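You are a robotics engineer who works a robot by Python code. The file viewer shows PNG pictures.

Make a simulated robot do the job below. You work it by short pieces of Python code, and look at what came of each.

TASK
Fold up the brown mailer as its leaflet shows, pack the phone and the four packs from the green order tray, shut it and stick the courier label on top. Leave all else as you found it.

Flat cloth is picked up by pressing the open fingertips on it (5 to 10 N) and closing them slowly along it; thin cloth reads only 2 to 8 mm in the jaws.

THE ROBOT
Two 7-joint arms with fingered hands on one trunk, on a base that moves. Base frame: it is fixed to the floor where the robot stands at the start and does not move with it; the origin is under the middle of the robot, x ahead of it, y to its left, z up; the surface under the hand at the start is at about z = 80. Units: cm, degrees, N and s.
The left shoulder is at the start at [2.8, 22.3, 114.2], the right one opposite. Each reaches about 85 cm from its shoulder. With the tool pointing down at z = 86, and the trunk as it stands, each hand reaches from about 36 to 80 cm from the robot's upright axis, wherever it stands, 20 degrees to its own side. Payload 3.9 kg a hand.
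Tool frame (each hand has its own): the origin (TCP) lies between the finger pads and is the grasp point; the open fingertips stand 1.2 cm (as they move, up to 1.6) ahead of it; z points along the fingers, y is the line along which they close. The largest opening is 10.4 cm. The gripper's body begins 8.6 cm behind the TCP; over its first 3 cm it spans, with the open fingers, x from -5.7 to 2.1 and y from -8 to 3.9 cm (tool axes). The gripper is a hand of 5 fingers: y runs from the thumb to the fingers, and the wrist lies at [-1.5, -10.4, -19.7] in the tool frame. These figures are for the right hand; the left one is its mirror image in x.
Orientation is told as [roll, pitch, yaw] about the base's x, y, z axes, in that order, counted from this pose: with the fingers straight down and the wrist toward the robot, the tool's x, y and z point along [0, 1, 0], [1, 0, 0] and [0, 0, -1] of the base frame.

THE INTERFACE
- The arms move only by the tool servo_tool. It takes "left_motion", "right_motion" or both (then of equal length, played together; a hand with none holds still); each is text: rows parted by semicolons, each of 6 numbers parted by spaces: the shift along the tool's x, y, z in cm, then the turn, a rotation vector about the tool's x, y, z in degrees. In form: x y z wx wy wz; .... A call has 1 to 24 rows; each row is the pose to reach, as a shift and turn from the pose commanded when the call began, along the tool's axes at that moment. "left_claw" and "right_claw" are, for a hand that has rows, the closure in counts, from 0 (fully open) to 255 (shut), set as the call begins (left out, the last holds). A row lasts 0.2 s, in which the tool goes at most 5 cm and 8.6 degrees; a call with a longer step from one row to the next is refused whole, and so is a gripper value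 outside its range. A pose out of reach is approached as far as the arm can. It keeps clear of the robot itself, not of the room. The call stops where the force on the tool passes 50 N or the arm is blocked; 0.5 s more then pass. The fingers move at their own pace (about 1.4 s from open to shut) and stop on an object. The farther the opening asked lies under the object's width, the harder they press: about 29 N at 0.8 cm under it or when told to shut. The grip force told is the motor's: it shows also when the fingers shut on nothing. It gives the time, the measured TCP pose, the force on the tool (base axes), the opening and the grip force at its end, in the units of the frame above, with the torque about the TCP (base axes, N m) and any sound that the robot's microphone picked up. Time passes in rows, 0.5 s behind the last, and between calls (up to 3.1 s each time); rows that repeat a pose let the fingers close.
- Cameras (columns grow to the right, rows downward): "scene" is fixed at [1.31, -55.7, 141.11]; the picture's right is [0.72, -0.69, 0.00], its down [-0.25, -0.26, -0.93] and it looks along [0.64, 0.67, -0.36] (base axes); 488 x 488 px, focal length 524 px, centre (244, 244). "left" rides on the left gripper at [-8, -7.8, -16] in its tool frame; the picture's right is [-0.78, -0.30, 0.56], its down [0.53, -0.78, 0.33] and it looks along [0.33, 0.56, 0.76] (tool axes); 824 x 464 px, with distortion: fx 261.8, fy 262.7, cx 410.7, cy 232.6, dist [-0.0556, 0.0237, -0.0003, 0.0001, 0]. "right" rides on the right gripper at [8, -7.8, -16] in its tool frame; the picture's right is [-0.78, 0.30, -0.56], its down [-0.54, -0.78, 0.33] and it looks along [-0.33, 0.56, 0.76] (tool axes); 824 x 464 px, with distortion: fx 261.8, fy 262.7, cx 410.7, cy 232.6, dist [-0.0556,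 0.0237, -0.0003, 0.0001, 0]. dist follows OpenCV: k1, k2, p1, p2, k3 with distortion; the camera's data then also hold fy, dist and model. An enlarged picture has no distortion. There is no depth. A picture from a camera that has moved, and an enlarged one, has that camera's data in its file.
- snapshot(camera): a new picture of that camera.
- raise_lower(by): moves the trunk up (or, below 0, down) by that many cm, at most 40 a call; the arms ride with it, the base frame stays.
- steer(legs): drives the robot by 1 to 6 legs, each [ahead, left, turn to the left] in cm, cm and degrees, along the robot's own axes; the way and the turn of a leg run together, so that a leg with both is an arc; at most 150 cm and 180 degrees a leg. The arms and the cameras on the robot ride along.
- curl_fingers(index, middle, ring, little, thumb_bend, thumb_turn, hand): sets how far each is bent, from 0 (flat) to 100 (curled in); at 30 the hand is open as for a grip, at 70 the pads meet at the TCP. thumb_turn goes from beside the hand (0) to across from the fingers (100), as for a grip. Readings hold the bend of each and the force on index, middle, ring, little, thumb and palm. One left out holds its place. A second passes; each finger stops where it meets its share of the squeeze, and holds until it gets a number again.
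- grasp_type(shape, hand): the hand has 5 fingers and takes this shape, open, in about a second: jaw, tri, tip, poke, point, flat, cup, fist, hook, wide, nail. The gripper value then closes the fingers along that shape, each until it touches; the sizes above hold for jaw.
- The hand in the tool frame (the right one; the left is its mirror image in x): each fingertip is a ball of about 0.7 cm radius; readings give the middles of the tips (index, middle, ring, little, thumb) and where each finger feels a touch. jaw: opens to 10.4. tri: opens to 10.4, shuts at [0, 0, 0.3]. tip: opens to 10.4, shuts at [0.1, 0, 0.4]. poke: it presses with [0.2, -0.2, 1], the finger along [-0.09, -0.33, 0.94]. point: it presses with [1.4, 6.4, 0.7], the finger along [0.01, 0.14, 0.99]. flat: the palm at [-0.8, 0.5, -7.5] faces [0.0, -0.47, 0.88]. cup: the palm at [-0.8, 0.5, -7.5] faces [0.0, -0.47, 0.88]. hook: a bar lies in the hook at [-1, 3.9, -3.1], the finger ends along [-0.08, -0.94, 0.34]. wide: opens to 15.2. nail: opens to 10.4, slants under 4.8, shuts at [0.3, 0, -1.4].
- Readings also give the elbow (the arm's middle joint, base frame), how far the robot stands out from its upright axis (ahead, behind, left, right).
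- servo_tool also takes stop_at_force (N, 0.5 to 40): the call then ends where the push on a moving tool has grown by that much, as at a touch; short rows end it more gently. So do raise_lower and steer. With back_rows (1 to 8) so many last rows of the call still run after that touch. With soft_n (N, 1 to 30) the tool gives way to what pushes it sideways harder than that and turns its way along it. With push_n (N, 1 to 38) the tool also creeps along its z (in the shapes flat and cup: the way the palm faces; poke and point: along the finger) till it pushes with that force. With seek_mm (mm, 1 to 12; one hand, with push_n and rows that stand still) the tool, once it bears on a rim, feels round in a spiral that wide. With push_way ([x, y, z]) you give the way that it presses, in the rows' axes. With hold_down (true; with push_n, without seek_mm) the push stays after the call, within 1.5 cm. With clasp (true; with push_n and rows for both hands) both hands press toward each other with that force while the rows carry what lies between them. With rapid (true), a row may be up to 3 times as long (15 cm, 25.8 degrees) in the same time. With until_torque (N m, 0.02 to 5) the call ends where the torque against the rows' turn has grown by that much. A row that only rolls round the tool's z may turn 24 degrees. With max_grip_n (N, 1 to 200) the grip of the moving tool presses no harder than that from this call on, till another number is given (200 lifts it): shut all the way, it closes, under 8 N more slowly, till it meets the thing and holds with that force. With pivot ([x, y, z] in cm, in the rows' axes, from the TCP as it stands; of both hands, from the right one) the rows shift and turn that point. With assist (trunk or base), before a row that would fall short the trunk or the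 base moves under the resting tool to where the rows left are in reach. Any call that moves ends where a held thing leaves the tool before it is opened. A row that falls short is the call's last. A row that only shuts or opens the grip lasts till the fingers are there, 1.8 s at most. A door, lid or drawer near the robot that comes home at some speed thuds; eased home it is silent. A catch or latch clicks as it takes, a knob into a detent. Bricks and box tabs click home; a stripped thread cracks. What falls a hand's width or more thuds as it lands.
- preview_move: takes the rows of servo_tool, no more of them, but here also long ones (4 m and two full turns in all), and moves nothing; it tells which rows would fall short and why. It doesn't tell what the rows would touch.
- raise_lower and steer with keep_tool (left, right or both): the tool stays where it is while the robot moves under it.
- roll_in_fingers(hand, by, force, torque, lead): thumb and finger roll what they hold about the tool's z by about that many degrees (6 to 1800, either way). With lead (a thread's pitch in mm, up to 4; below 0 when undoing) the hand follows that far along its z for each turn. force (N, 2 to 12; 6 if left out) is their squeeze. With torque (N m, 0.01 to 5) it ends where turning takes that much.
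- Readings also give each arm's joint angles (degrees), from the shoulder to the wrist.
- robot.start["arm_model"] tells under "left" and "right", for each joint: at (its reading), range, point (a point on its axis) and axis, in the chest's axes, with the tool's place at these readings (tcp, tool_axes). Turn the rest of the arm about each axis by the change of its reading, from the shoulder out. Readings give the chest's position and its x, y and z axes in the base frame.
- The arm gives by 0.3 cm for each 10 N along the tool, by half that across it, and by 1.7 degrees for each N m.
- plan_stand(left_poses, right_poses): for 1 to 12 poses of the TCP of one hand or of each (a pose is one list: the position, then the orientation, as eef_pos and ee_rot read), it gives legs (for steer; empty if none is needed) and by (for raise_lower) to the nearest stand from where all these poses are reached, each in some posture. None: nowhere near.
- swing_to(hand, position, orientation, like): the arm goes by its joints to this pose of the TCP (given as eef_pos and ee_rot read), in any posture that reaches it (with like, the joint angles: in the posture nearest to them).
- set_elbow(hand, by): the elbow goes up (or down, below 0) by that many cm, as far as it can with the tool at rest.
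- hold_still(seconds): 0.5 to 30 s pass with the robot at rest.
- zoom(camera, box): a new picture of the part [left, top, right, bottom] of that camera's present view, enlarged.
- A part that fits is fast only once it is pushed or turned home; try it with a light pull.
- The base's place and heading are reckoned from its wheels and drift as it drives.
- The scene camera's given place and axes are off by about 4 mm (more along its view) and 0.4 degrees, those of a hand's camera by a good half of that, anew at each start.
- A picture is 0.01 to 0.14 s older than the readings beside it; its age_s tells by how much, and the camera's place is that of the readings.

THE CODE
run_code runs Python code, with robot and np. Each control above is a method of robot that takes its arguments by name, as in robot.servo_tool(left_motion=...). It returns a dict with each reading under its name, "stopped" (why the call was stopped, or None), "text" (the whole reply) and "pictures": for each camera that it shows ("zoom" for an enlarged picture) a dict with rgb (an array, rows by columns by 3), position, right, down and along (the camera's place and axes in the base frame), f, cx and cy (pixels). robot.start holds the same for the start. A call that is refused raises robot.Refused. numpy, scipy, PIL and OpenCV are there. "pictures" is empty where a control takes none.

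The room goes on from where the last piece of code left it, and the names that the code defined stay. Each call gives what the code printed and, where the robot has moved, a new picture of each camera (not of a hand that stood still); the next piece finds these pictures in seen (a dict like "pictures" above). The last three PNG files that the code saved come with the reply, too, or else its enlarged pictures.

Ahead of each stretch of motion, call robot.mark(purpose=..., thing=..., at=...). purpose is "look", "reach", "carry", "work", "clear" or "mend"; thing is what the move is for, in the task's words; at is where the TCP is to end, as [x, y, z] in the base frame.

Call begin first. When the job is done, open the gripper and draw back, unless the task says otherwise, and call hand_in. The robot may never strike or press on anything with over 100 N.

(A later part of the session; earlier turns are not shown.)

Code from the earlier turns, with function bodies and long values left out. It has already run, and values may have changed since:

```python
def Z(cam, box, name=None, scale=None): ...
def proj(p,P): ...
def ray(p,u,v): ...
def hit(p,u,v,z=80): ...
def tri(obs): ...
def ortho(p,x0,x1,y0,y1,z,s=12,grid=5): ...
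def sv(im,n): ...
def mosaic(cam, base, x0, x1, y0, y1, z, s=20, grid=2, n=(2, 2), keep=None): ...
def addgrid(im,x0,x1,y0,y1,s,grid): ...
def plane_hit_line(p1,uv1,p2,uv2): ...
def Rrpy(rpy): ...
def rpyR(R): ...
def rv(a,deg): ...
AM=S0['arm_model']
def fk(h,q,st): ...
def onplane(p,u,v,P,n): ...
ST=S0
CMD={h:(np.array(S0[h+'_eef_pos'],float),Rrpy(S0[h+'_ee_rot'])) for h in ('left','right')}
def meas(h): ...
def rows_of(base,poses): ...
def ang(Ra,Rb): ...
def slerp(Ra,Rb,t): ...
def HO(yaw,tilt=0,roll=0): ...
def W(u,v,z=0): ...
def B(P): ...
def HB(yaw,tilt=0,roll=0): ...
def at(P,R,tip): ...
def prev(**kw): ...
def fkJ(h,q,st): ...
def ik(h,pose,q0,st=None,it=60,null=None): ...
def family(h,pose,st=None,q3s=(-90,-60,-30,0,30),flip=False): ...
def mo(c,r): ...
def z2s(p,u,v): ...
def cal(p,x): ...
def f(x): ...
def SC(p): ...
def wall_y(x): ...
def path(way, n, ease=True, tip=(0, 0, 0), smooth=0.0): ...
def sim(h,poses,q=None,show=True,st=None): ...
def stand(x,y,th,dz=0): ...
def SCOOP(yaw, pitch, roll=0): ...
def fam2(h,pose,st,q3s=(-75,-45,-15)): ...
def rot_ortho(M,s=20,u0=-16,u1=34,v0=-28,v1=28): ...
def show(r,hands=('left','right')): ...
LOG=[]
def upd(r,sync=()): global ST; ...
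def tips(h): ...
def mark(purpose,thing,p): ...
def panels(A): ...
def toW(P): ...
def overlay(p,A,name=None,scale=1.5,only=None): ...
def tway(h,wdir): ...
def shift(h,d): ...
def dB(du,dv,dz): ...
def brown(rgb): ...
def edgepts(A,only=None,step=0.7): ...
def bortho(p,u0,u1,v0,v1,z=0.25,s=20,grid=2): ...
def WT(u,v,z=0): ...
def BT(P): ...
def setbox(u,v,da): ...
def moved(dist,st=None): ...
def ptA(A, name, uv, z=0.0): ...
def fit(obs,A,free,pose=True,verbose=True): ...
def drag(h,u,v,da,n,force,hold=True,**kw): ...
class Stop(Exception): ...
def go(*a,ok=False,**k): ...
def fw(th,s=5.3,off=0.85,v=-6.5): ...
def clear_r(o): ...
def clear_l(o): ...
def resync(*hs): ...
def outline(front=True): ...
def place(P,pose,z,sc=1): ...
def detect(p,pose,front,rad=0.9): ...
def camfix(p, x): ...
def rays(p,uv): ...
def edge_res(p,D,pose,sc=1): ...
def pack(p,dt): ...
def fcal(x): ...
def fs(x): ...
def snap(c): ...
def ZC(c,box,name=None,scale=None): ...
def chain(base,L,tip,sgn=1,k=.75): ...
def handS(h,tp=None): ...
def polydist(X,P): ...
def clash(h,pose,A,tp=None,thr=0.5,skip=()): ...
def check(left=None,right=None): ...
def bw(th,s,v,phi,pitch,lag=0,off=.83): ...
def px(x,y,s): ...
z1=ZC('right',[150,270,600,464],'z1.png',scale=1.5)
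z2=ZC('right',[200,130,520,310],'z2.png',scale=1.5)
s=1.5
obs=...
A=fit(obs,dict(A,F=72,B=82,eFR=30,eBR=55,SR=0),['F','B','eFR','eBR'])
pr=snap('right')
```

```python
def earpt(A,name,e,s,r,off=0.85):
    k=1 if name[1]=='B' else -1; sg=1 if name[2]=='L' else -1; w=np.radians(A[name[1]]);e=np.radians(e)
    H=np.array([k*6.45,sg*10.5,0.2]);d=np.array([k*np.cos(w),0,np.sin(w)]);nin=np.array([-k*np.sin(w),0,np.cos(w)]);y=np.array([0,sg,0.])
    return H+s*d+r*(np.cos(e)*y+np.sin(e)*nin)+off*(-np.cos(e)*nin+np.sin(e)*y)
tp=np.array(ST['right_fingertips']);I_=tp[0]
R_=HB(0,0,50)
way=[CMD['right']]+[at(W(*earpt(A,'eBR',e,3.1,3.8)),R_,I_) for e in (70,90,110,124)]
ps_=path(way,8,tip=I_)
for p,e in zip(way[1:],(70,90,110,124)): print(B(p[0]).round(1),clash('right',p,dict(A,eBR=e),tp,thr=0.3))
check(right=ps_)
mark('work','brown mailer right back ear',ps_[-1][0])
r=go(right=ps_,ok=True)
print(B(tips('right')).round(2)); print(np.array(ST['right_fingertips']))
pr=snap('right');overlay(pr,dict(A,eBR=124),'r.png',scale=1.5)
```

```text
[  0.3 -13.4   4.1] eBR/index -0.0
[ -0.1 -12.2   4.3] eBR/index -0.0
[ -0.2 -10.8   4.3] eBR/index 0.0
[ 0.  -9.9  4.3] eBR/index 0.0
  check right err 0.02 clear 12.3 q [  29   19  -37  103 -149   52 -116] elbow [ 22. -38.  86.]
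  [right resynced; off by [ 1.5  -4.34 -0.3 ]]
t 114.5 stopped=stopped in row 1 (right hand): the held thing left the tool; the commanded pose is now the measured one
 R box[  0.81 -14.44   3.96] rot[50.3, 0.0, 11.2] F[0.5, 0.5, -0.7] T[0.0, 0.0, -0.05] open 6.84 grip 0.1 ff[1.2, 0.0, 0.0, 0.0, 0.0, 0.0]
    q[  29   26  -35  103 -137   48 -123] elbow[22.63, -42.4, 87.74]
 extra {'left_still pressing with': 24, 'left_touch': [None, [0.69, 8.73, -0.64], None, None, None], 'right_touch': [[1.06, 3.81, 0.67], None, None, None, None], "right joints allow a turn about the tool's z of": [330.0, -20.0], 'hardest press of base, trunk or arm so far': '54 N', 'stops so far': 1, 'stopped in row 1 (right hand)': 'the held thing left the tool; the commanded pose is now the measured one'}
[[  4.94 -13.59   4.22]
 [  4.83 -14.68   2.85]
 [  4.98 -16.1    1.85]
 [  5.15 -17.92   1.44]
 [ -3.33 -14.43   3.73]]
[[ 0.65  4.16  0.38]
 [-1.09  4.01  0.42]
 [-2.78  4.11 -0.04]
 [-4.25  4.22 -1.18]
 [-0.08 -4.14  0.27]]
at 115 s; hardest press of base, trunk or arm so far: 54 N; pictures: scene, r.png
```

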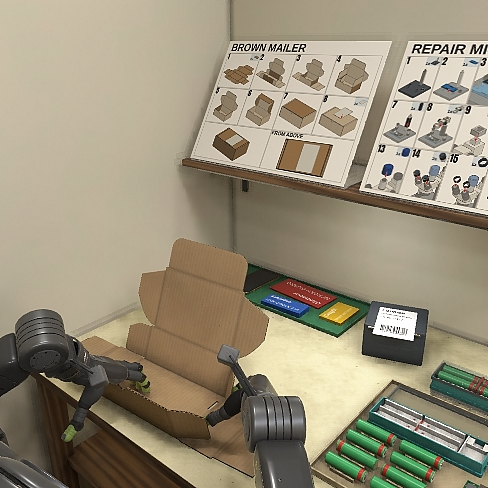

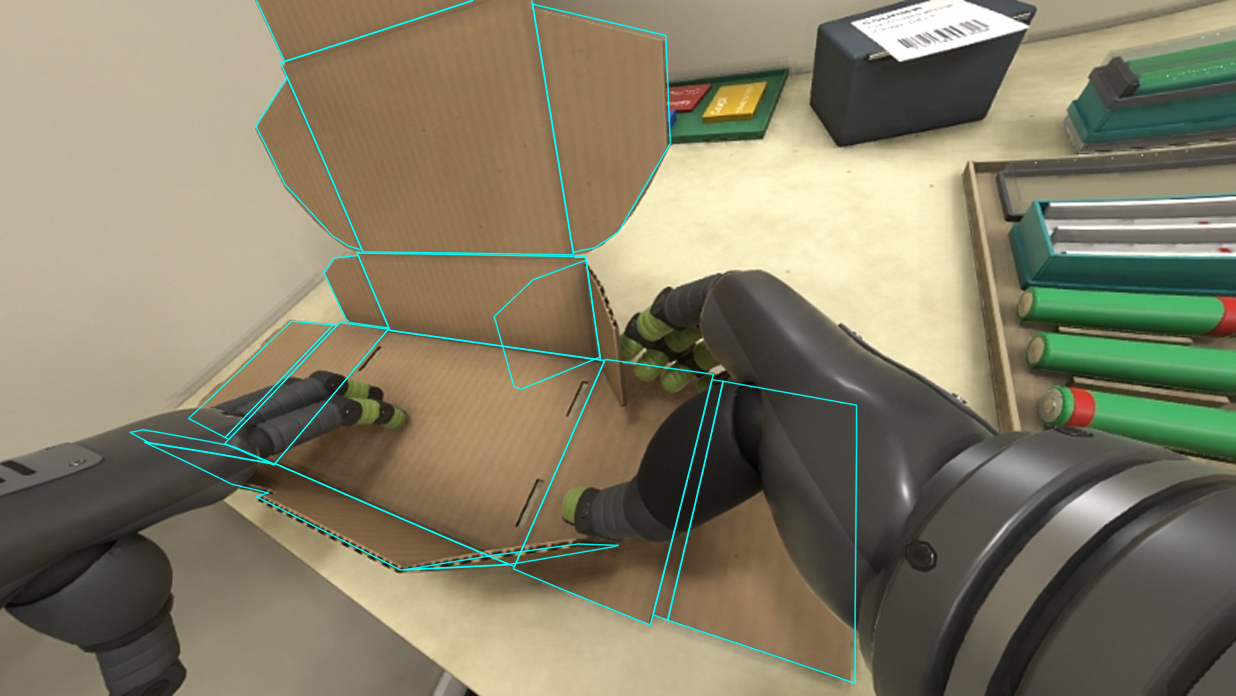

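```python
tp=np.array(ST['right_fingertips']);I_=tp[0]
print('now',clash('right',CMD['right'],A,tp,thr=0.6))
for yaw in (0,10,20,30):
  print('yaw',yaw)
  for e,r_ in ((70,3.8),(90,3.6),(110,3.6)):
    p=at(W(*earpt(A,'eBR',e,3.1,r_)),HB(yaw,0,50),I_)
    print('  ',B(p[0]).round(1),'thumb',B(p[0]+p[1]@tp[4]).round(1),clash('right',p,dict(A,eBR=e),tp,thr=0.4))
```

```text
now eFR/thumbM 0.2 eFR/thumb 0.2 eBR/indexM 0.5 eBR/index -0.4 SR/little 0.5 rR/little 0.5
yaw 0
   [  0.4 -13.3   4. ] thumb [ -3.8 -13.2   3.8] eFR/thumbM -0.0 eFR/thumb 0.2 eBR/index -0.0
   [  0.1 -12.1   4.2] thumb [ -4.  -11.9   3.9] eFR/thumbM 0.2 eBR/index -0.0
   [  0.  -10.8   4.2] thumb [ -4.1 -10.6   3.9] eBR/index 0.0
yaw 10
   [  0.6 -14.    4. ] thumb [ -3.5 -14.6   3.8] eFR/thumbM 0.3 eFR/thumb 0.3 eBR/index -0.0
   [  0.3 -12.8   4.2] thumb [ -3.8 -13.3   3.9] eFR/thumbM 0.3 eFR/thumb 0.3 eBR/index -0.0
   [  0.2 -11.5   4.2] thumb [ -3.9 -12.1   3.9] eBR/index 0.0
yaw 20
   [  0.9 -14.7   4. ] thumb [ -3.1 -16.    3.8] eBR/index -0.0
   [  0.6 -13.4   4.2] thumb [ -3.4 -14.7   3.9] eBR/index -0.0
   [  0.5 -12.2   4.2] thumb [ -3.4 -13.4   3.9] eBR/index 0.0
yaw 30
   [  1.3 -15.3   4. ] thumb [ -2.4 -17.2   3.8] eBR/index -0.0
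   [  1.  -14.    4.2] thumb [ -2.7 -16.    3.9] eBR/index -0.0
   [  0.9 -12.8   4.2] thumb [ -2.7 -14.7   3.9] eBR/index 0.0
at 115 s; hardest press of base, trunk or arm so far: 54 N; pictures: none, as the robot has not moved
```

```python
T_=tp[4]
way=[CMD['right']]+[at(W(*earpt(A,'eBR',e,3.1,3.7)),HB(y,0,50),I_) for e,y in ((70,8),(90,8),(110,6),(127,4))]
p1=path(way,8,tip=I_)
way2=[p1[-1],at(W(-3.6,-13.2,3.9),HB(8,0,50),T_),at(W(-3.2,-17.2,3.9),HB(8,0,50),T_),at(W(-4.6,-18.0,3.9),HB(4,0,50),T_),at(W(-6.5,-17.4,3.9),HB(0,0,50),T_),at(W(-6.7,-15.6,3.9),HB(0,0,50),T_)]
p2=path(way2,11,tip=T_)
for p in p2: print(B(p[0]+p[1]@T_).round(1),B(p[0]+p[1]@I_).round(1),clash('right',p,dict(A,eBR=68),tp,thr=0.3,skip=('SR','rR','IR')))
check(right=p1+p2)
mark('work','brown mailer right back ear',p2[-1][0])
r=go(right=p1+p2,ok=True)
print(B(tips('right')).round(2))
pr=snap('right');overlay(pr,dict(A,eBR=68),'r.png',scale=1.5)
```

```text
[ -3.8 -10.9   3.9] [ 4.4 -9.6  4.4] eBR/indexP -0.4 eBR/indexM -0.8 eBR/index 0.0 eBR/middleM -0.5 eBR/middle -0.6 eBR/ring -0.3
[ -3.7 -11.9   3.9] [  4.5 -10.4   4.4] eBR/indexM -0.8 eBR/index -0.8 eBR/middleM 0.3 eBR/middle -0.7
[ -3.6 -13.2   3.9] [  4.5 -11.5   4.4] eBR/indexM -0.0 eBR/index -0.6 eBR/middle 0.0
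[ -3.5 -14.6   3.9] [  4.7 -12.9   4.4] eBR/index 0.2
[ -3.3 -16.1   3.9] [  4.8 -14.4   4.4] 
[ -3.5 -17.3   3.9] [  4.7 -15.7   4.4] 
[ -4.4 -17.9   3.9] [  3.9 -16.6   4.4] 
[ -5.4 -17.7   3.9] [  2.8 -16.9   4.4] 
[ -6.5 -17.4   3.9] [  1.8 -16.8   4.4] 
[ -6.6 -16.4   3.9] [  1.7 -15.8   4.4] 
[ -6.7 -15.6   3.9] [  1.6 -15.    4.4] 
  check right err 0.02 clear 8.2 q [  24   29  -34  111 -143   50 -117] elbow [ 20. -44.  87.]
Traceback (most recent call last):
  File "code81", line 7, in <module>
    check(right=p1+p2)
    ~~~~~^^^^^^^^^^^^^
  File "code59", line 8, in check
    assert e<0.3 and c>(8.3 if h=='left' else 9.0),'check failed'
           ^^^^^^^^^^^^^^^^^^^^^^^^^^^^^^^^^^^^^^^
AssertionError: check failed
at 115 s; hardest press of base, trunk or arm so far: 54 N; pictures: none, as the robot has not moved
```

```python
way2=[p1[-1],at(W(-3.6,-13.2,3.9),HB(8,0,47),T_),at(W(-3.2,-17.2,3.9),HB(8,0,42),T_),at(W(-4.6,-18.0,3.9),HB(6,0,40),T_),at(W(-6.5,-17.4,3.9),HB(4,0,40),T_),at(W(-6.7,-15.6,3.9),HB(2,0,40),T_)]
p2=path(way2,11,tip=T_)
for p in p2[3:]: print(B(p[0]+p[1]@T_).round(1),B(p[0]+p[1]@I_).round(1),clash('right',p,dict(A,eBR=68),tp,thr=0.4,skip=('SR','rR','IR')))
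check(right=p1+p2)
mark('work','brown mailer right back ear',p2[-1][0])
r=go(right=p1+p2,ok=True)
print(B(tips('right')).round(2))
pr=snap('right');overlay(pr,dict(A,eBR=68),'r.png',scale=1.5)
```

```text
[ -3.5 -14.3   3.9] [  4.6 -12.5   4.3] eFR/thumbM 0.3 eFR/thumb 0.3 eBR/index -0.2
[ -3.4 -15.7   3.9] [  4.8 -13.9   4.3] 
[ -3.2 -17.1   3.9] [  4.9 -15.3   4.3] 
[ -4.3 -17.8   3.9] [  3.9 -16.3   4.3] 
[ -5.5 -17.7   3.9] [  2.7 -16.4   4.3] 
[ -6.5 -17.3   3.9] [  1.7 -16.1   4.3] 
[ -6.6 -16.3   3.9] [  1.6 -15.3   4.3] 
[ -6.7 -15.6   3.9] [  1.6 -14.7   4.3] 
  check right err 0.02 clear 8.9 q [  30   29  -38  112 -147   60 -116] elbow [ 23. -44.  89.]
Traceback (most recent call last):
  File "code82", line 4, in <module>
    check(right=p1+p2)
    ~~~~~^^^^^^^^^^^^^
  File "code59", line 8, in check
    assert e<0.3 and c>(8.3 if h=='left' else 9.0),'check failed'
           ^^^^^^^^^^^^^^^^^^^^^^^^^^^^^^^^^^^^^^^
AssertionError: check failed
at 115 s; hardest press of base, trunk or arm so far: 54 N; pictures: none, as the robot has not moved
```

```python
way2=[p1[-1],at(W(-3.6,-13.2,3.9),HB(9,0,47),T_),at(W(-3.2,-17.2,3.9),HB(10,0,42),T_),at(W(-4.6,-18.0,3.9),HB(10,0,40),T_),at(W(-6.5,-17.4,3.9),HB(9,0,40),T_),at(W(-6.7,-15.8,3.9),HB(5,0,40),T_)]
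p2=path(way2,11,tip=T_)
for p in p2[3:]: print(B(p[0]+p[1]@T_).round(1),B(p[0]+p[1]@I_).round(1),clash('right',p,dict(A,eBR=68),tp,thr=0.4,skip=('SR','rR','IR')))
check(right=p1+p2)
mark('work','brown mailer right back ear',p2[-1][0])
r=go(right=p1+p2,ok=True)
print(B(tips('right')).round(2))
pr=snap('right');overlay(pr,dict(A,eBR=68),'r.png',scale=1.5)
```

```text
[ -3.5 -14.2   3.9] [  4.6 -12.3   4.3] eFR/thumbM 0.3 eFR/thumb 0.3 eBR/index -0.4
[ -3.3 -15.7   3.9] [  4.7 -13.7   4.3] 
[ -3.2 -17.2   3.9] [  4.9 -15.2   4.3] 
[ -4.5 -17.9   3.9] [  3.6 -15.9   4.3] 
[ -5.8 -17.6   3.9] [  2.3 -15.6   4.3] 
[ -6.5 -17.    3.9] [  1.6 -15.2   4.3] 
[ -6.6 -16.3   3.9] [  1.5 -14.8   4.3] 
[ -6.7 -15.8   3.9] [  1.5 -14.4   4.3] 
  check right err 0.02 clear 8.7 q [  31   30  -39  111 -142   58 -120] elbow [ 23. -44.  89.]
Traceback (most recent call last):
  File "code83", line 4, in <module>
    check(right=p1+p2)
    ~~~~~^^^^^^^^^^^^^
  File "code59", line 8, in check
    assert e<0.3 and c>(8.3 if h=='left' else 9.0),'check failed'
           ^^^^^^^^^^^^^^^^^^^^^^^^^^^^^^^^^^^^^^^
AssertionError: check failed
at 115 s; hardest press of base, trunk or arm so far: 54 N; pictures: none, as the robot has not moved
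```

```python
way2=[p1[-1],at(W(-3.6,-13.2,3.9),HB(8,0,45),T_),at(W(-3.2,-17.0,3.9),HB(7,0,37),T_),at(W(-4.6,-17.6,3.9),HB(5,0,35),T_),at(W(-6.5,-17.2,3.9),HB(3,0,35),T_),at(W(-6.7,-15.8,3.9),HB(2,0,36),T_)]
p2=path(way2,11,tip=T_)
for p in p2[3:]: print(B(p[0]+p[1]@T_).round(1),B(p[0]+p[1]@I_).round(1),clash('right',p,dict(A,eBR=68),tp,thr=0.4,skip=('SR','rR','IR')))
check(right=p1+p2)
mark('work','brown mailer right back ear',p2[-1][0])
r=go(right=p1+p2,ok=True)
print(B(tips('right')).round(2))
pr=snap('right');overlay(pr,dict(A,eBR=68),'r.png',scale=1.5)
```

```text
[ -3.5 -13.8   3.9] [  4.6 -12.1   4.3] eFR/thumbM 0.4 eFR/thumb 0.4 eBR/indexM 0.4 eBR/index -0.6
[ -3.4 -15.    3.9] [  4.7 -13.3   4.3] eFR/thumb 0.4
[ -3.3 -16.2   3.9] [  4.9 -14.6   4.3] 
[ -3.7 -17.2   3.9] [  4.5 -15.6   4.2] 
[ -4.9 -17.5   3.9] [  3.3 -16.2   4.2] 
[ -6.1 -17.3   3.9] [  2.1 -16.1   4.2] 
[ -6.6 -16.6   3.9] [  1.7 -15.5   4.2] 
[ -6.7 -15.8   3.9] [  1.6 -14.9   4.2] 
  check right err 0.02 clear 9.8 q [  32   29  -40  113 -149   64 -116] elbow [ 23. -43.  89.]
  [right off [ 0.04 -0.03 -0.08] 0.2 deg]
t 119.6 stopped=None
 R box[ -2.53 -15.79   4.09] rot[35.8, 0.0, 11.3] F[0.3, -0.2, -0.3] T[-0.01, -0.01, -0.02] open 6.86 grip 0.0 ff[0.1, 0.0, 0.0, 0.0, 0.0, 0.0]
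    q[  32   29  -41  113 -148   64 -115] elbow[23.73, -43.05, 89.13]
 extra {'left_still pressing with': 24, 'left_touch': [None, [0.68, 8.71, -0.7], None, None, None], "right joints allow a turn about the tool's z of": [330.0, -40.0], 'hardest press of base, trunk or arm so far': '54 N', 'stops so far': 1}
[[  1.43 -14.93   4.16]
 [  1.5  -16.28   3.11]
 [  1.66 -17.91   2.5 ]
 [  1.84 -19.77   2.56]
 [ -6.67 -15.85   3.82]]
at 120 s; hardest press of base, trunk or arm so far: 54 N; pictures: scene, right, r.png
```

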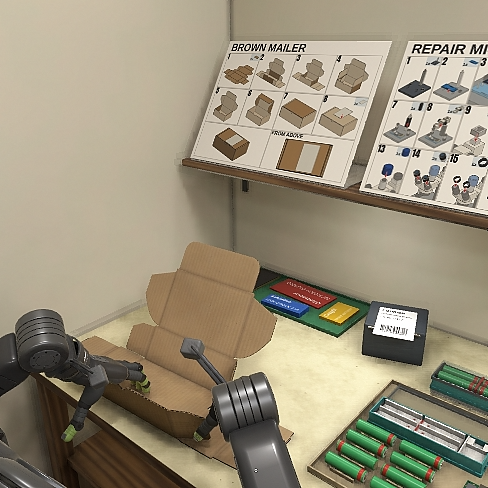

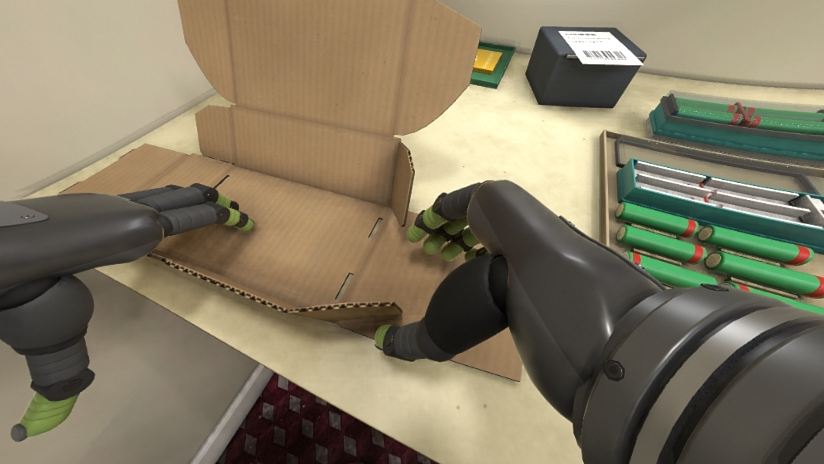

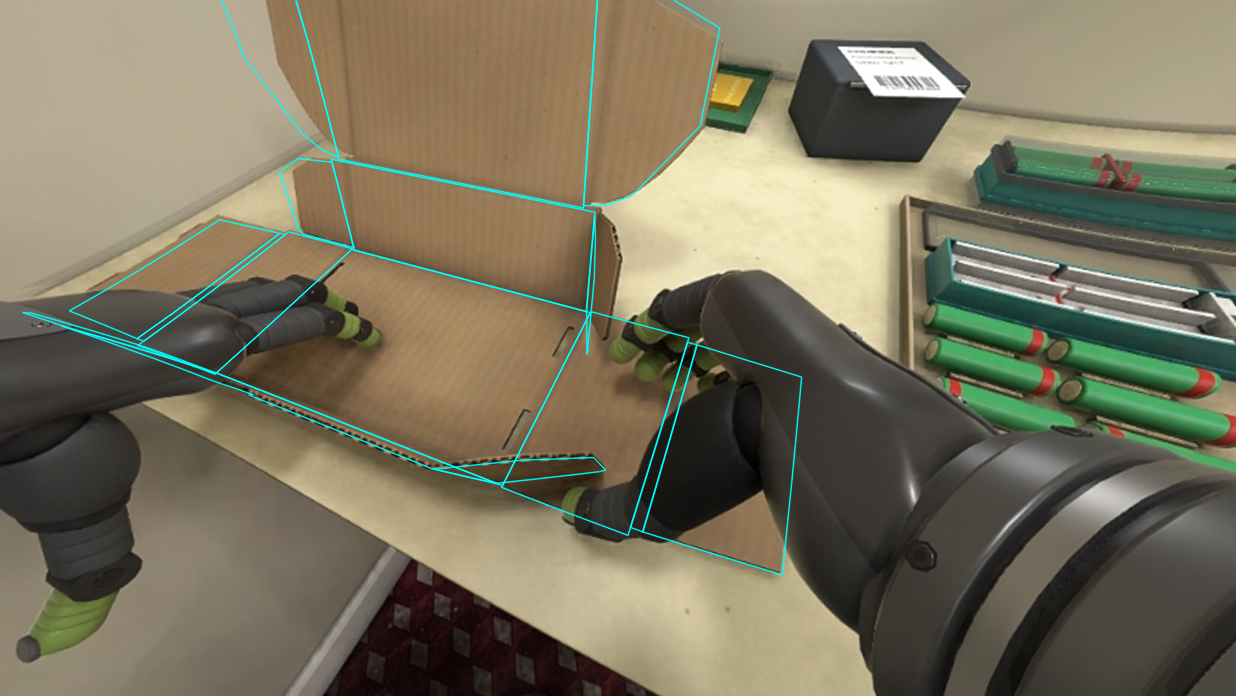

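```python
z1=ZC('right',[230,240,470,380],'z1.png',scale=1.5)
z2=ZC('right',[180,60,490,250],'z2.png',scale=1.5)
z3=ZC('scene',[120,230,290,400],'z3.png',scale=1.8)
```

```text
at 120 s; hardest press of base, trunk or arm so far: 54 N; pictures: z1.png, z2.png, z3.png
```

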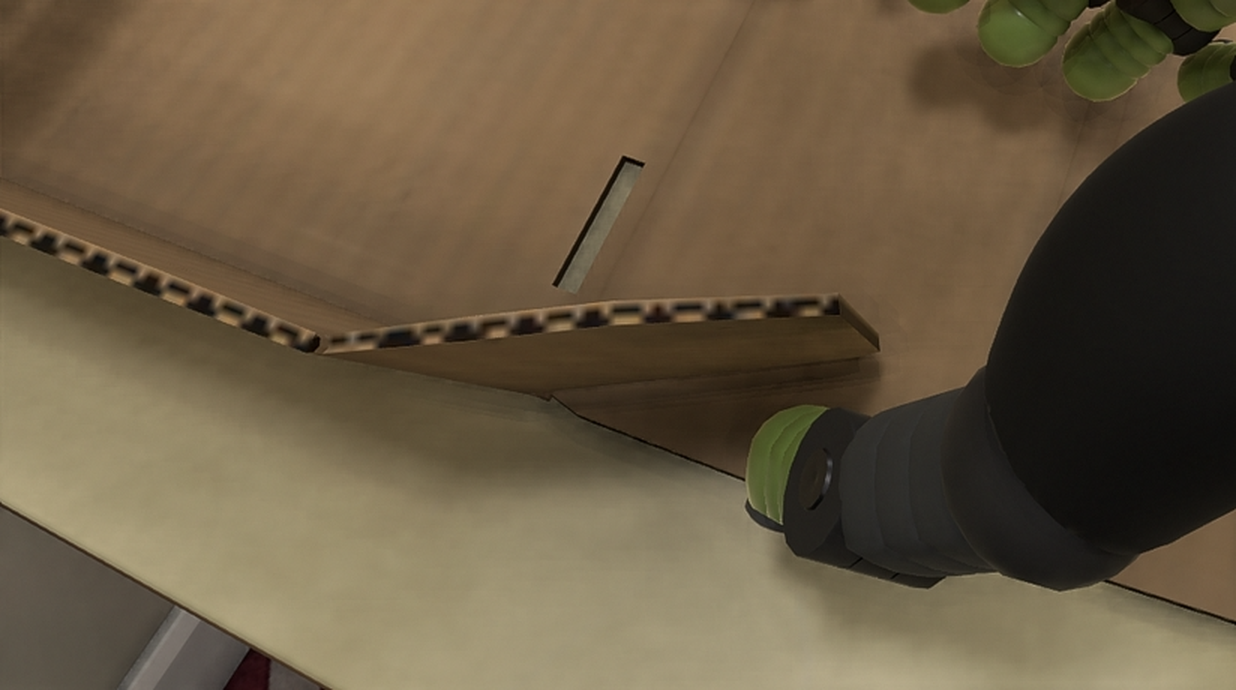

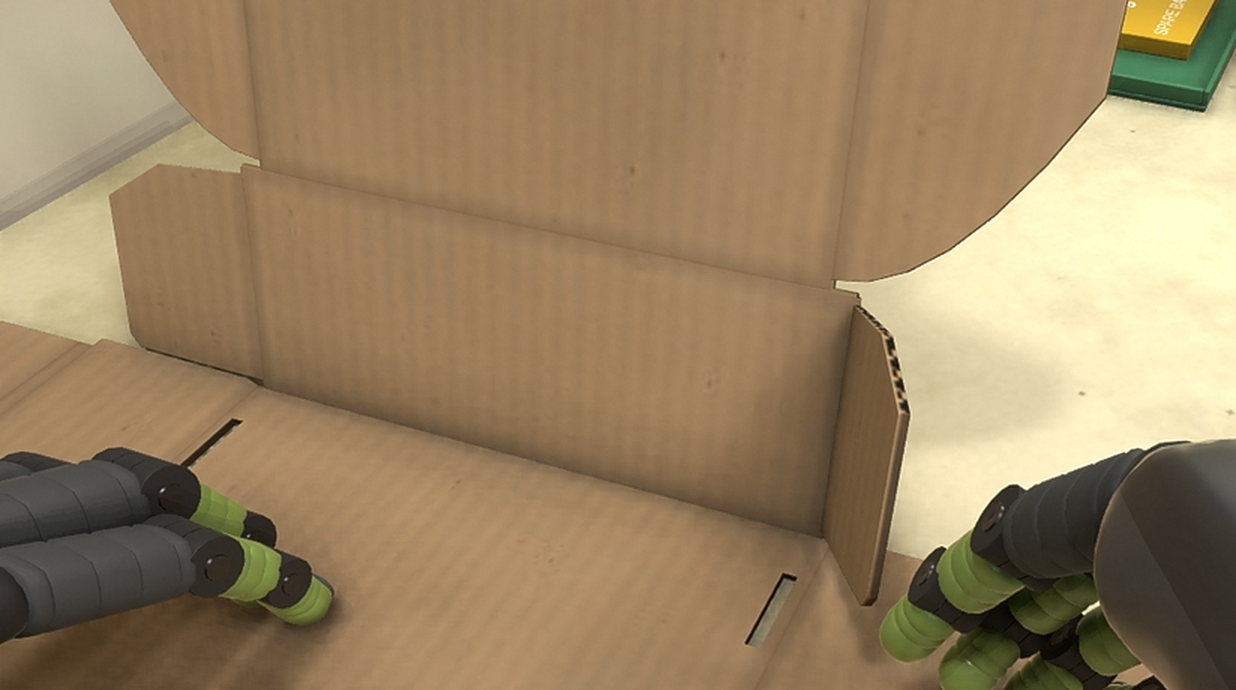

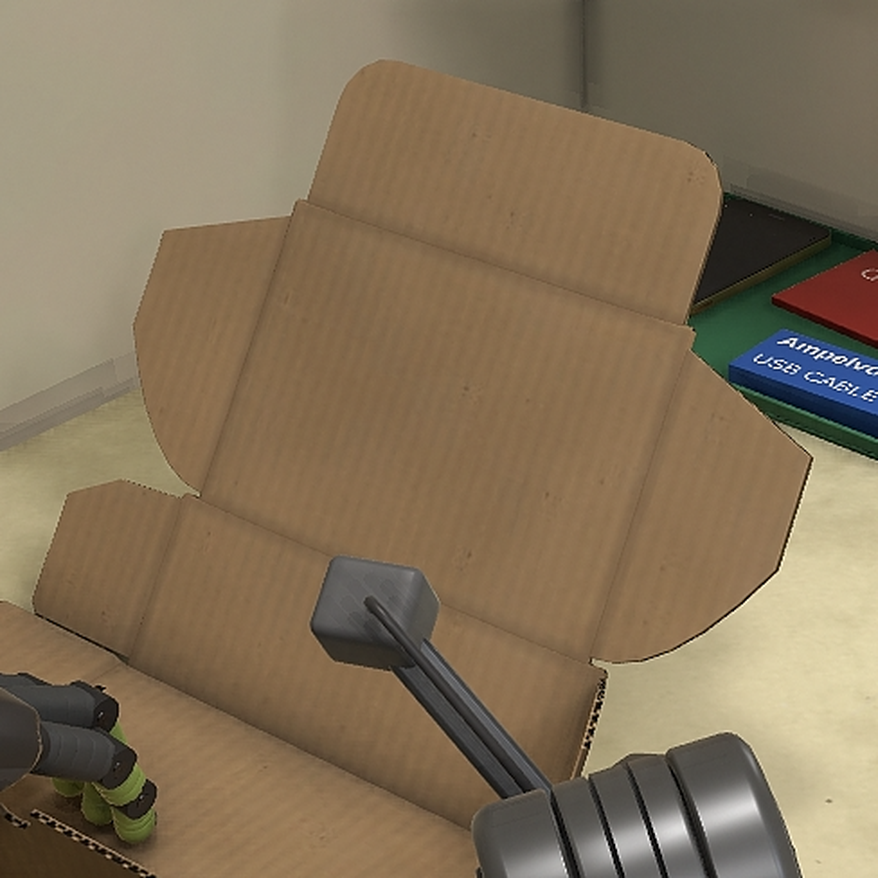

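```python
s=1.5
obs=[(z1,'base',(-3.37,-10.13),px(600,224,s)),(z1,'F',(-13.45,-10.5),px(312,345,s)),(z1,'eFR',(-11.65,-16.45),px(840,303,s)),(z1,'eFR',(-7.06,-16.45),px(879,342,s)),(z1,'base',(-6.45,-10.8),px(572,410,s)),
(z2,'base',(3.37,-10.13),px(772,610,s)),(z2,'B',(13.45,-10.5),px(858,294,s)),(z2,'B',(13.45,10.5),px(243,166,s)),(z2,'eBR',(11.65,-16.45),px(904,412,s)),(z2,'eBR',(7.06,-16.45),px(872,601,s)),(z2,'SL',(6.55,17.95),px(99,340,s)),
(z3,'dR',(23,-15.85),px(811,458,1.8)),(z3,'dL',(23,15.85),px(164,232,1.8)),(z3,'lid',(25.9,9.72),px(297,202,1.8)),(z3,'eBL',(11.65,16.45),px(68,493,1.8))]
A=fit(obs,dict(A,eBR=55),['F','B','eFR','eBR','lid'])
overlay(z3,A,'z3.png',scale=1.8)
```

```text
box at [-5.44 -0.23] turn 3.9 {'F': np.float64(76.7), 'B': np.float64(58.0), 'eFR': np.float64(25.7), 'eBR': np.float64(58.7), 'lid': np.float64(1.4)} res [0.05 0.1  0.05 0.06 0.42 0.02 0.08 0.06 0.01 0.08 0.13 0.12 0.01 0.08
 0.08]
at 120 s; hardest press of base, trunk or arm so far: 54 N; pictures: z3.png
```

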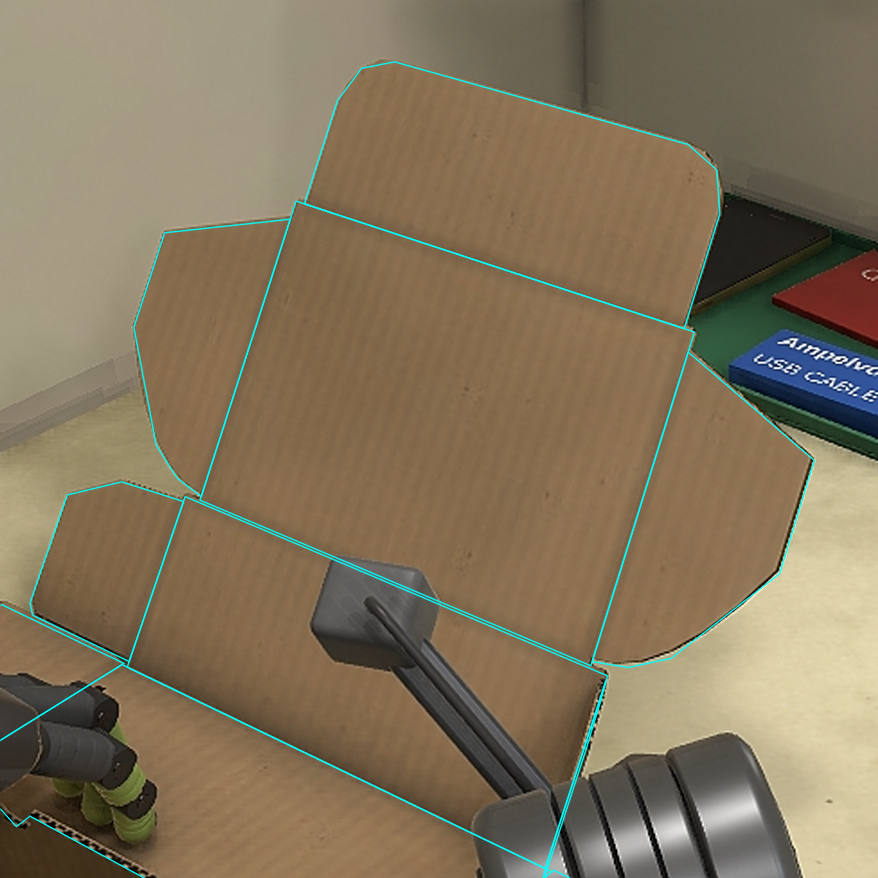

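```python
tp=np.array(ST['right_fingertips']);I_=tp[0];T_=tp[4]
def eang(A,name,P,off=0.85):
    k=1 if name[1]=='B' else -1; sg=1 if name[2]=='L' else -1; w=np.radians(A[name[1]])
    H=np.array([k*6.45,sg*10.5,0.2]);d=np.array([k*np.cos(w),0,np.sin(w)]);nin=np.array([-k*np.sin(w),0,np.cos(w)]);y=np.array([0,sg,0.])
    x=P-H;a,b=x@y,x@nin;rr=np.hypot(a,b)
    return round(np.degrees(np.arctan2(b,a)+np.arcsin(off/rr))),round(x@d,1),round(np.sqrt(rr*rr-off*off),1)
way=[CMD['right']]+[at(W(*p),HB(y,0,ro),T_) for p,y,ro in (((-6.0,-14.9,3.9),1,39),((-4.9,-13.9,3.9),0,42),((-4.1,-12.4,3.9),0,45),((-3.8,-10.6,3.9),0,48),((-3.85,-8.7,3.9),0,50))]
p1=path(way,10,tip=T_)
for p in p1:
    t=B(p[0]+p[1]@T_);i=B(p[0]+p[1]@I_);ef=eang(A,'eFR',t);eb=eang(A,'eBR',i)
    print(t.round(1),ef,i.round(1),eb,clash('right',p,dict(A,eFR=max(ef[0],26),eBR=max(eb[0],59)),tp,thr=0.1))
o=check(right=p1)
# later poses
tJ=np.array([[0.6,5.9,0.3],[-1.1,5.9,0.4],[-2.8,6,0],[-4.3,5.7,-1.9],[0,-6,0.2]])
IJ=tJ[0]
seq=[at(W(-3.8,-13.5,4.2),HB(0,0,48),T_),at(W(-1,-27.5,1.3),SCOOP(80,28),IJ),at(W(-1,-24,1.2),SCOOP(80,28),IJ),at(W(-1,-19,5),SCOOP(82,10),IJ),at(W(-1,-11.7,4.5),SCOOP(85,-10),IJ),(W(-1.5,-9.5,7.5),SCOOP(88,27)),(W(-1.5,-9.5,4.5),SCOOP(90,55)),(W(-1.5,-10.5,3.3),SCOOP(90,67))]
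q=o['right'][-1][0];prevp=p1[-1]
for sp in seq:
    oo=sim('right',path([prevp,sp],None),q=q,show=False);q=oo[-1][0];prevp=sp
    print(B(sp[0]).round(1),q.round().astype(int),'err %.1f clear %.1f'%(max(x[1] for x in oo),clear_r(oo)),oo[-1][2][3].round())
```

```text
[ -6.5 -15.5   3.9] (19, np.float64(3.6), np.float64(5.0)) [  1.6 -14.7   4.2] (63, np.float64(0.9), np.float64(7.5)) 
[ -6.2 -15.1   3.9] (24, np.float64(3.5), np.float64(4.7)) [  1.9 -14.3   4.3] (64, np.float64(1.1), np.float64(7.1)) 
[ -5.7 -14.6   3.9] (32, np.float64(3.4), np.float64(4.3)) [  2.4 -13.9   4.3] (66, np.float64(1.3), np.float64(6.5)) eFR/thumb -0.1
[ -5.  -14.    3.9] (44, np.float64(3.3), np.float64(4.1)) [  3.1 -13.4   4.3] (68, np.float64(1.7), np.float64(5.8)) eFR/thumb -0.1 eBR/index -0.0
[ -4.5 -13.1   3.9] (59, np.float64(3.2), np.float64(3.7)) [  3.6 -12.6   4.3] (75, np.float64(2.0), np.float64(4.9)) eFR/thumb -0.1 eBR/index -0.1
[ -4.1 -12.1   3.9] (77, np.float64(3.1), np.float64(3.5)) [  4.1 -11.6   4.3] (87, np.float64(2.2), np.float64(4.3)) eFR/thumb -0.1 eBR/index -0.0
[ -3.9 -11.1   3.9] (95, np.float64(3.0), np.float64(3.3)) [  4.3 -10.5   4.4] (102, np.float64(2.4), np.float64(4.0)) eFR/thumb -0.1 eBR/index 0.0
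[ -3.8 -10.1   3.9] (111, np.float64(3.0), np.float64(3.3)) [ 4.3 -9.6  4.4] (115, np.float64(2.4), np.float64(4.0)) eFR/thumb -0.1 eBR/index 0.0
[-3.8 -9.3  3.9] (123, np.float64(3.0), np.float64(3.5)) [ 4.3 -8.8  4.4] (124, np.float64(2.4), np.float64(4.3)) eFR/thumb -0.1 eBR/index -0.0
[-3.8 -8.7  3.9] (131, np.float64(3.0), np.float64(3.7)) [ 4.3 -8.2  4.4] (130, np.float64(2.4), np.float64(4.6)) eFR/thumb -0.0 eBR/index 0.0
  check right err 0.01 clear 10.9 q [  31   19  -40  102 -150   51 -114] elbow [ 23. -38.  87.]
[  0.3 -13.6   4.4] [  31   26  -38  105 -144   51 -116] err 0.0 clear 12.1 [ 23. -42.  88.]
[ -1.2 -24.9   6.7] [  35   18  -12  102 -130  111  -46] err 0.0 clear 12.2 [ 25. -38.  88.]
[ -1.2 -21.4   6.6] [  36   14  -16  101 -133  111  -44] err 0.0 clear 17.2 [ 25. -35.  88.]
[ -1.5 -18.2  10.9] [  32   10   -8  103 -124  105  -47] err 0.0 clear 18.6 [ 23. -34.  87.]
[ -1.7 -13.   10.3] [  26    2   -4   96 -116   92  -59] err 0.0 clear 20.7 [ 19. -30.  85.]
[-1.5 -9.5  7.5] [  42    2  -25   92 -137  108  -43] err 0.0 clear 23.7 [ 27. -28.  90.]
[-1.5 -9.5  4.5] [  58    2  -49   79 -138  115  -33] err 0.0 clear 26.0 [ 32. -26.  96.]
[ -1.5 -10.5   3.3] [  67    2  -65   73 -130  115  -28] err 0.0 clear 28.3 [ 34. -25. 100.]
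at 120 s; hardest press of base, trunk or arm so far: 54 N; pictures: scene
```

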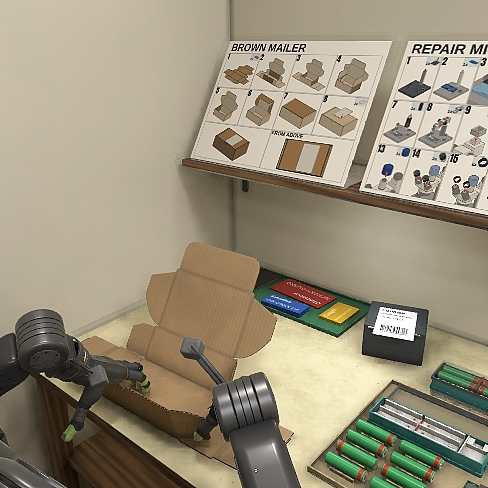

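```python
pr0=snap('right');ps0=snap('scene')
mark('work','brown mailer right ears',p1[-1][0])
r=go(right=p1,ok=True)
print(B(tips('right')).round(2))
pr=snap('right');overlay(pr,dict(A,eBR=130,eFR=131),'r.png',scale=1.5)
sv(bortho(pr0,-20,10,-50,-15,z=0.0,s=25),'o1.png')
sv(bortho(snap('scene'),-20,10,-50,-15,z=0.0,s=25),'o2.png')
```

```text
[right off [ 0.12 -0.03 -0.09] 0.2 deg]
t 122.8 stopped=None
 R box[ 0.4  -8.91  4.04] rot[49.9, 0.0, 9.0] F[0.3, -0.7, 0.4] T[0.0, 0.0, -0.05] open 6.45 grip 0.0 ff[0.8, 0.0, 0.0, 0.0, 0.9, 0.0]
    q[  31   18  -40  102 -150   51 -114] elbow[22.97, -37.67, 86.77]
 extra {'left_still pressing with': 24, 'left_touch': [[-0.62, 8.23, -0.79], [0.68, 8.84, -0.85], None, None, None], 'right_touch': [[0.99, 4.26, 1.16], None, None, None, [0.43, -4.54, 1.11]], "right joints allow a turn about the tool's z of": [290.0, -30.0], 'hardest press of base, trunk or arm so far': '54 N', 'stops so far': 1}
[[  4.32  -8.22   4.25]
 [  4.41  -9.3    2.94]
 [  4.51 -10.74   1.94]
 [  4.61 -12.56   1.55]
 [ -3.74  -8.74   3.8 ]]
at 123 s; hardest press of base, trunk or arm so far: 54 N; pictures: scene, right, r.png, o1.png, o2.png
```

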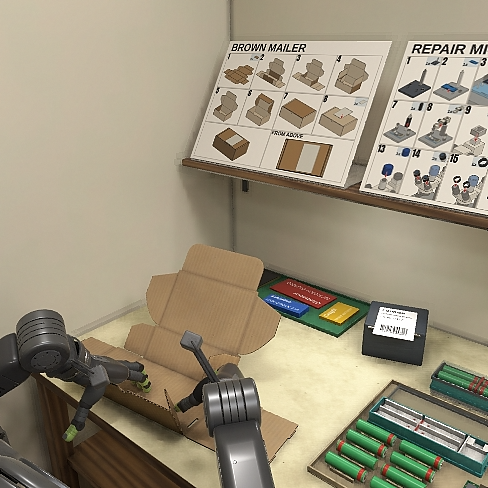

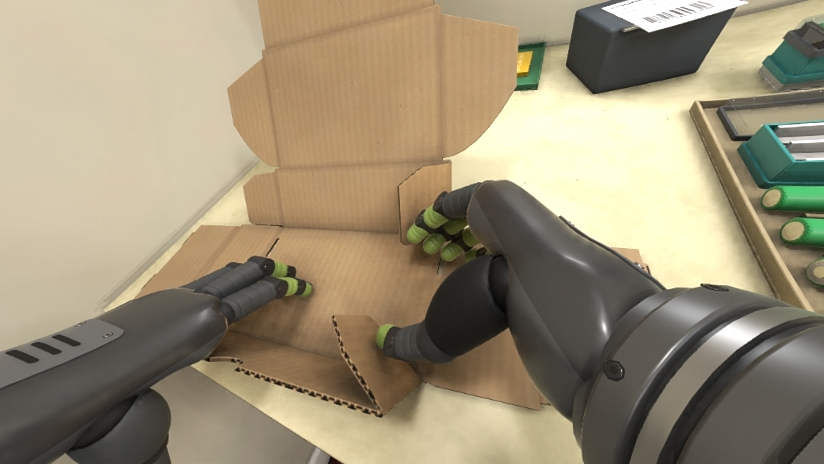

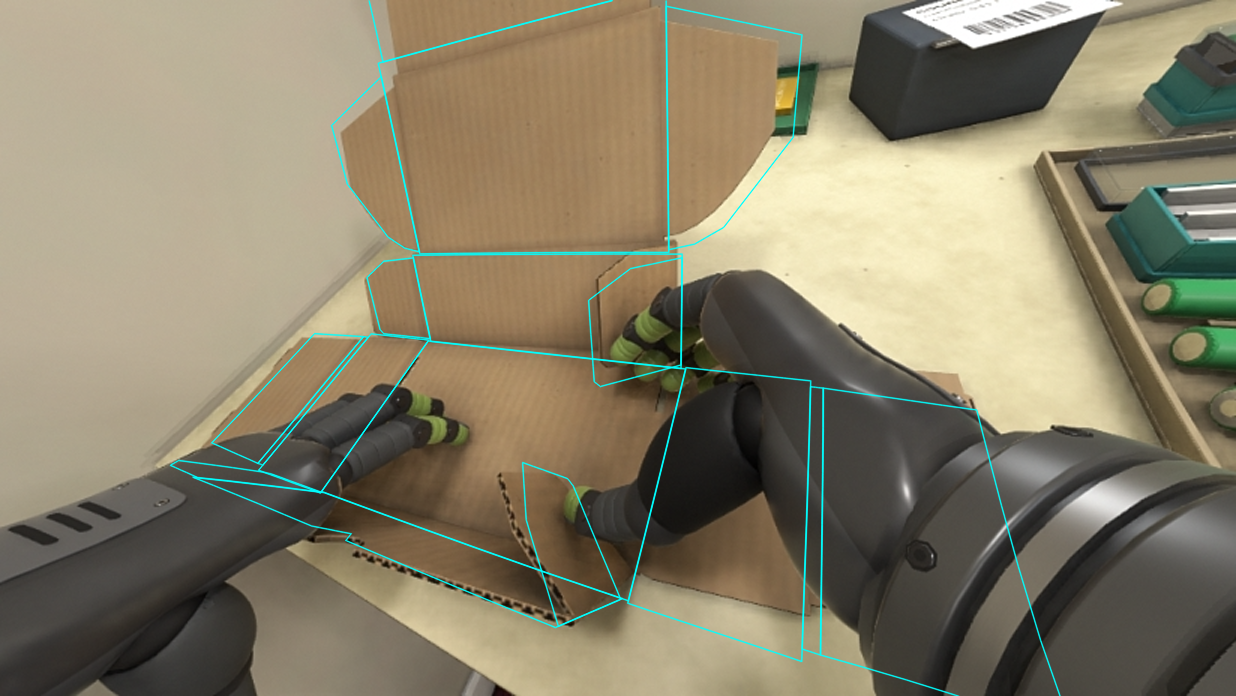

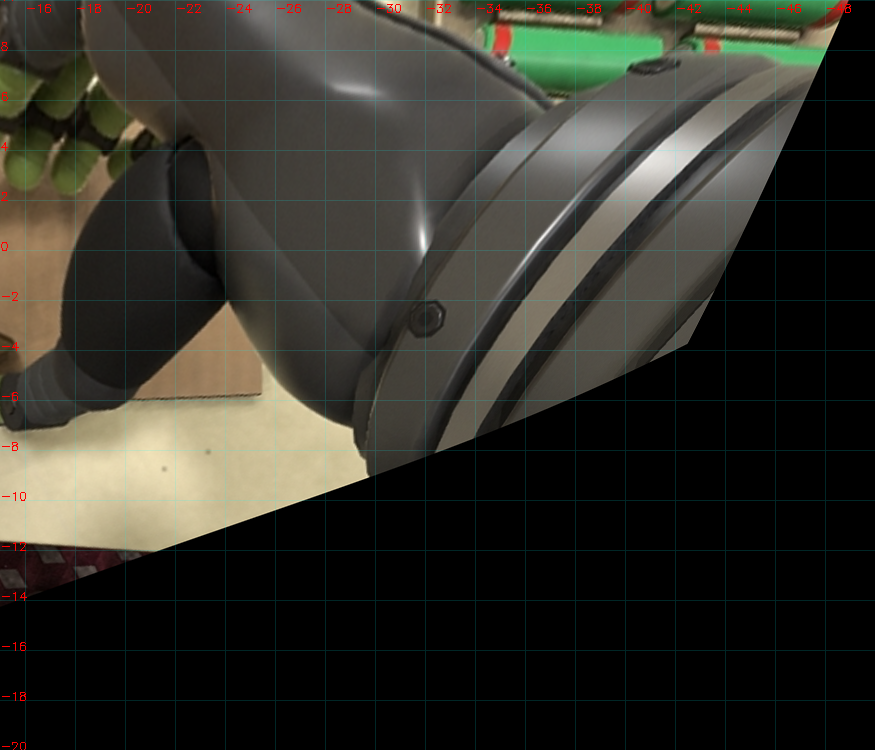

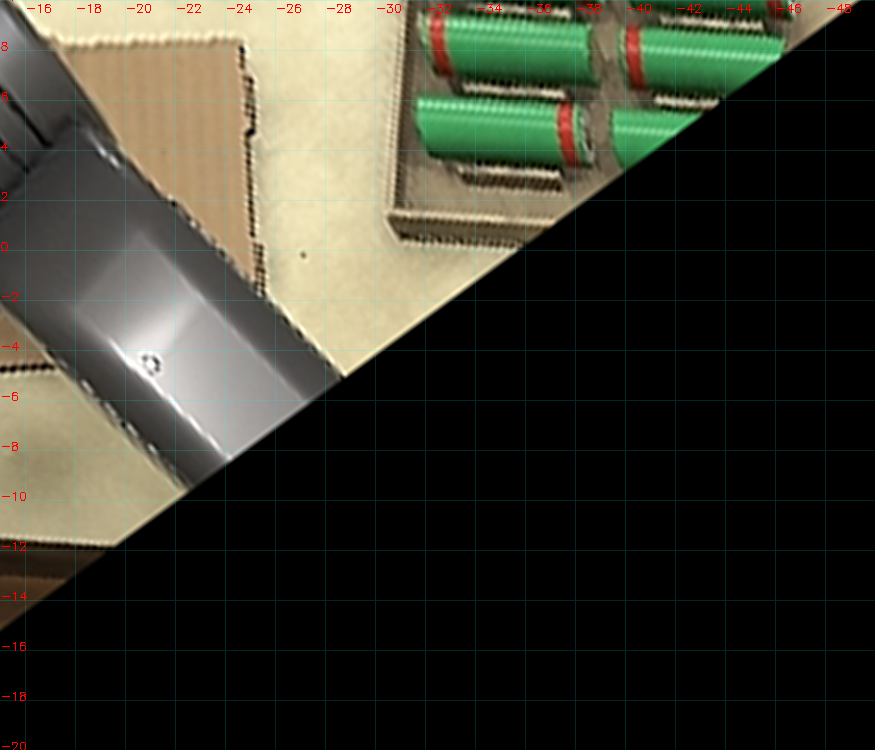

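```python
z1=ZC('right',[200,270,560,440],'z1.png',scale=1.5)
z2=ZC('right',[180,100,520,300],'z2.png',scale=1.5)
z3=ZC('scene',[80,235,320,475],'z3.png',scale=2)
```

```text
at 123 s; hardest press of base, trunk or arm so far: 54 N; pictures: z1.png, z2.png, z3.png
```

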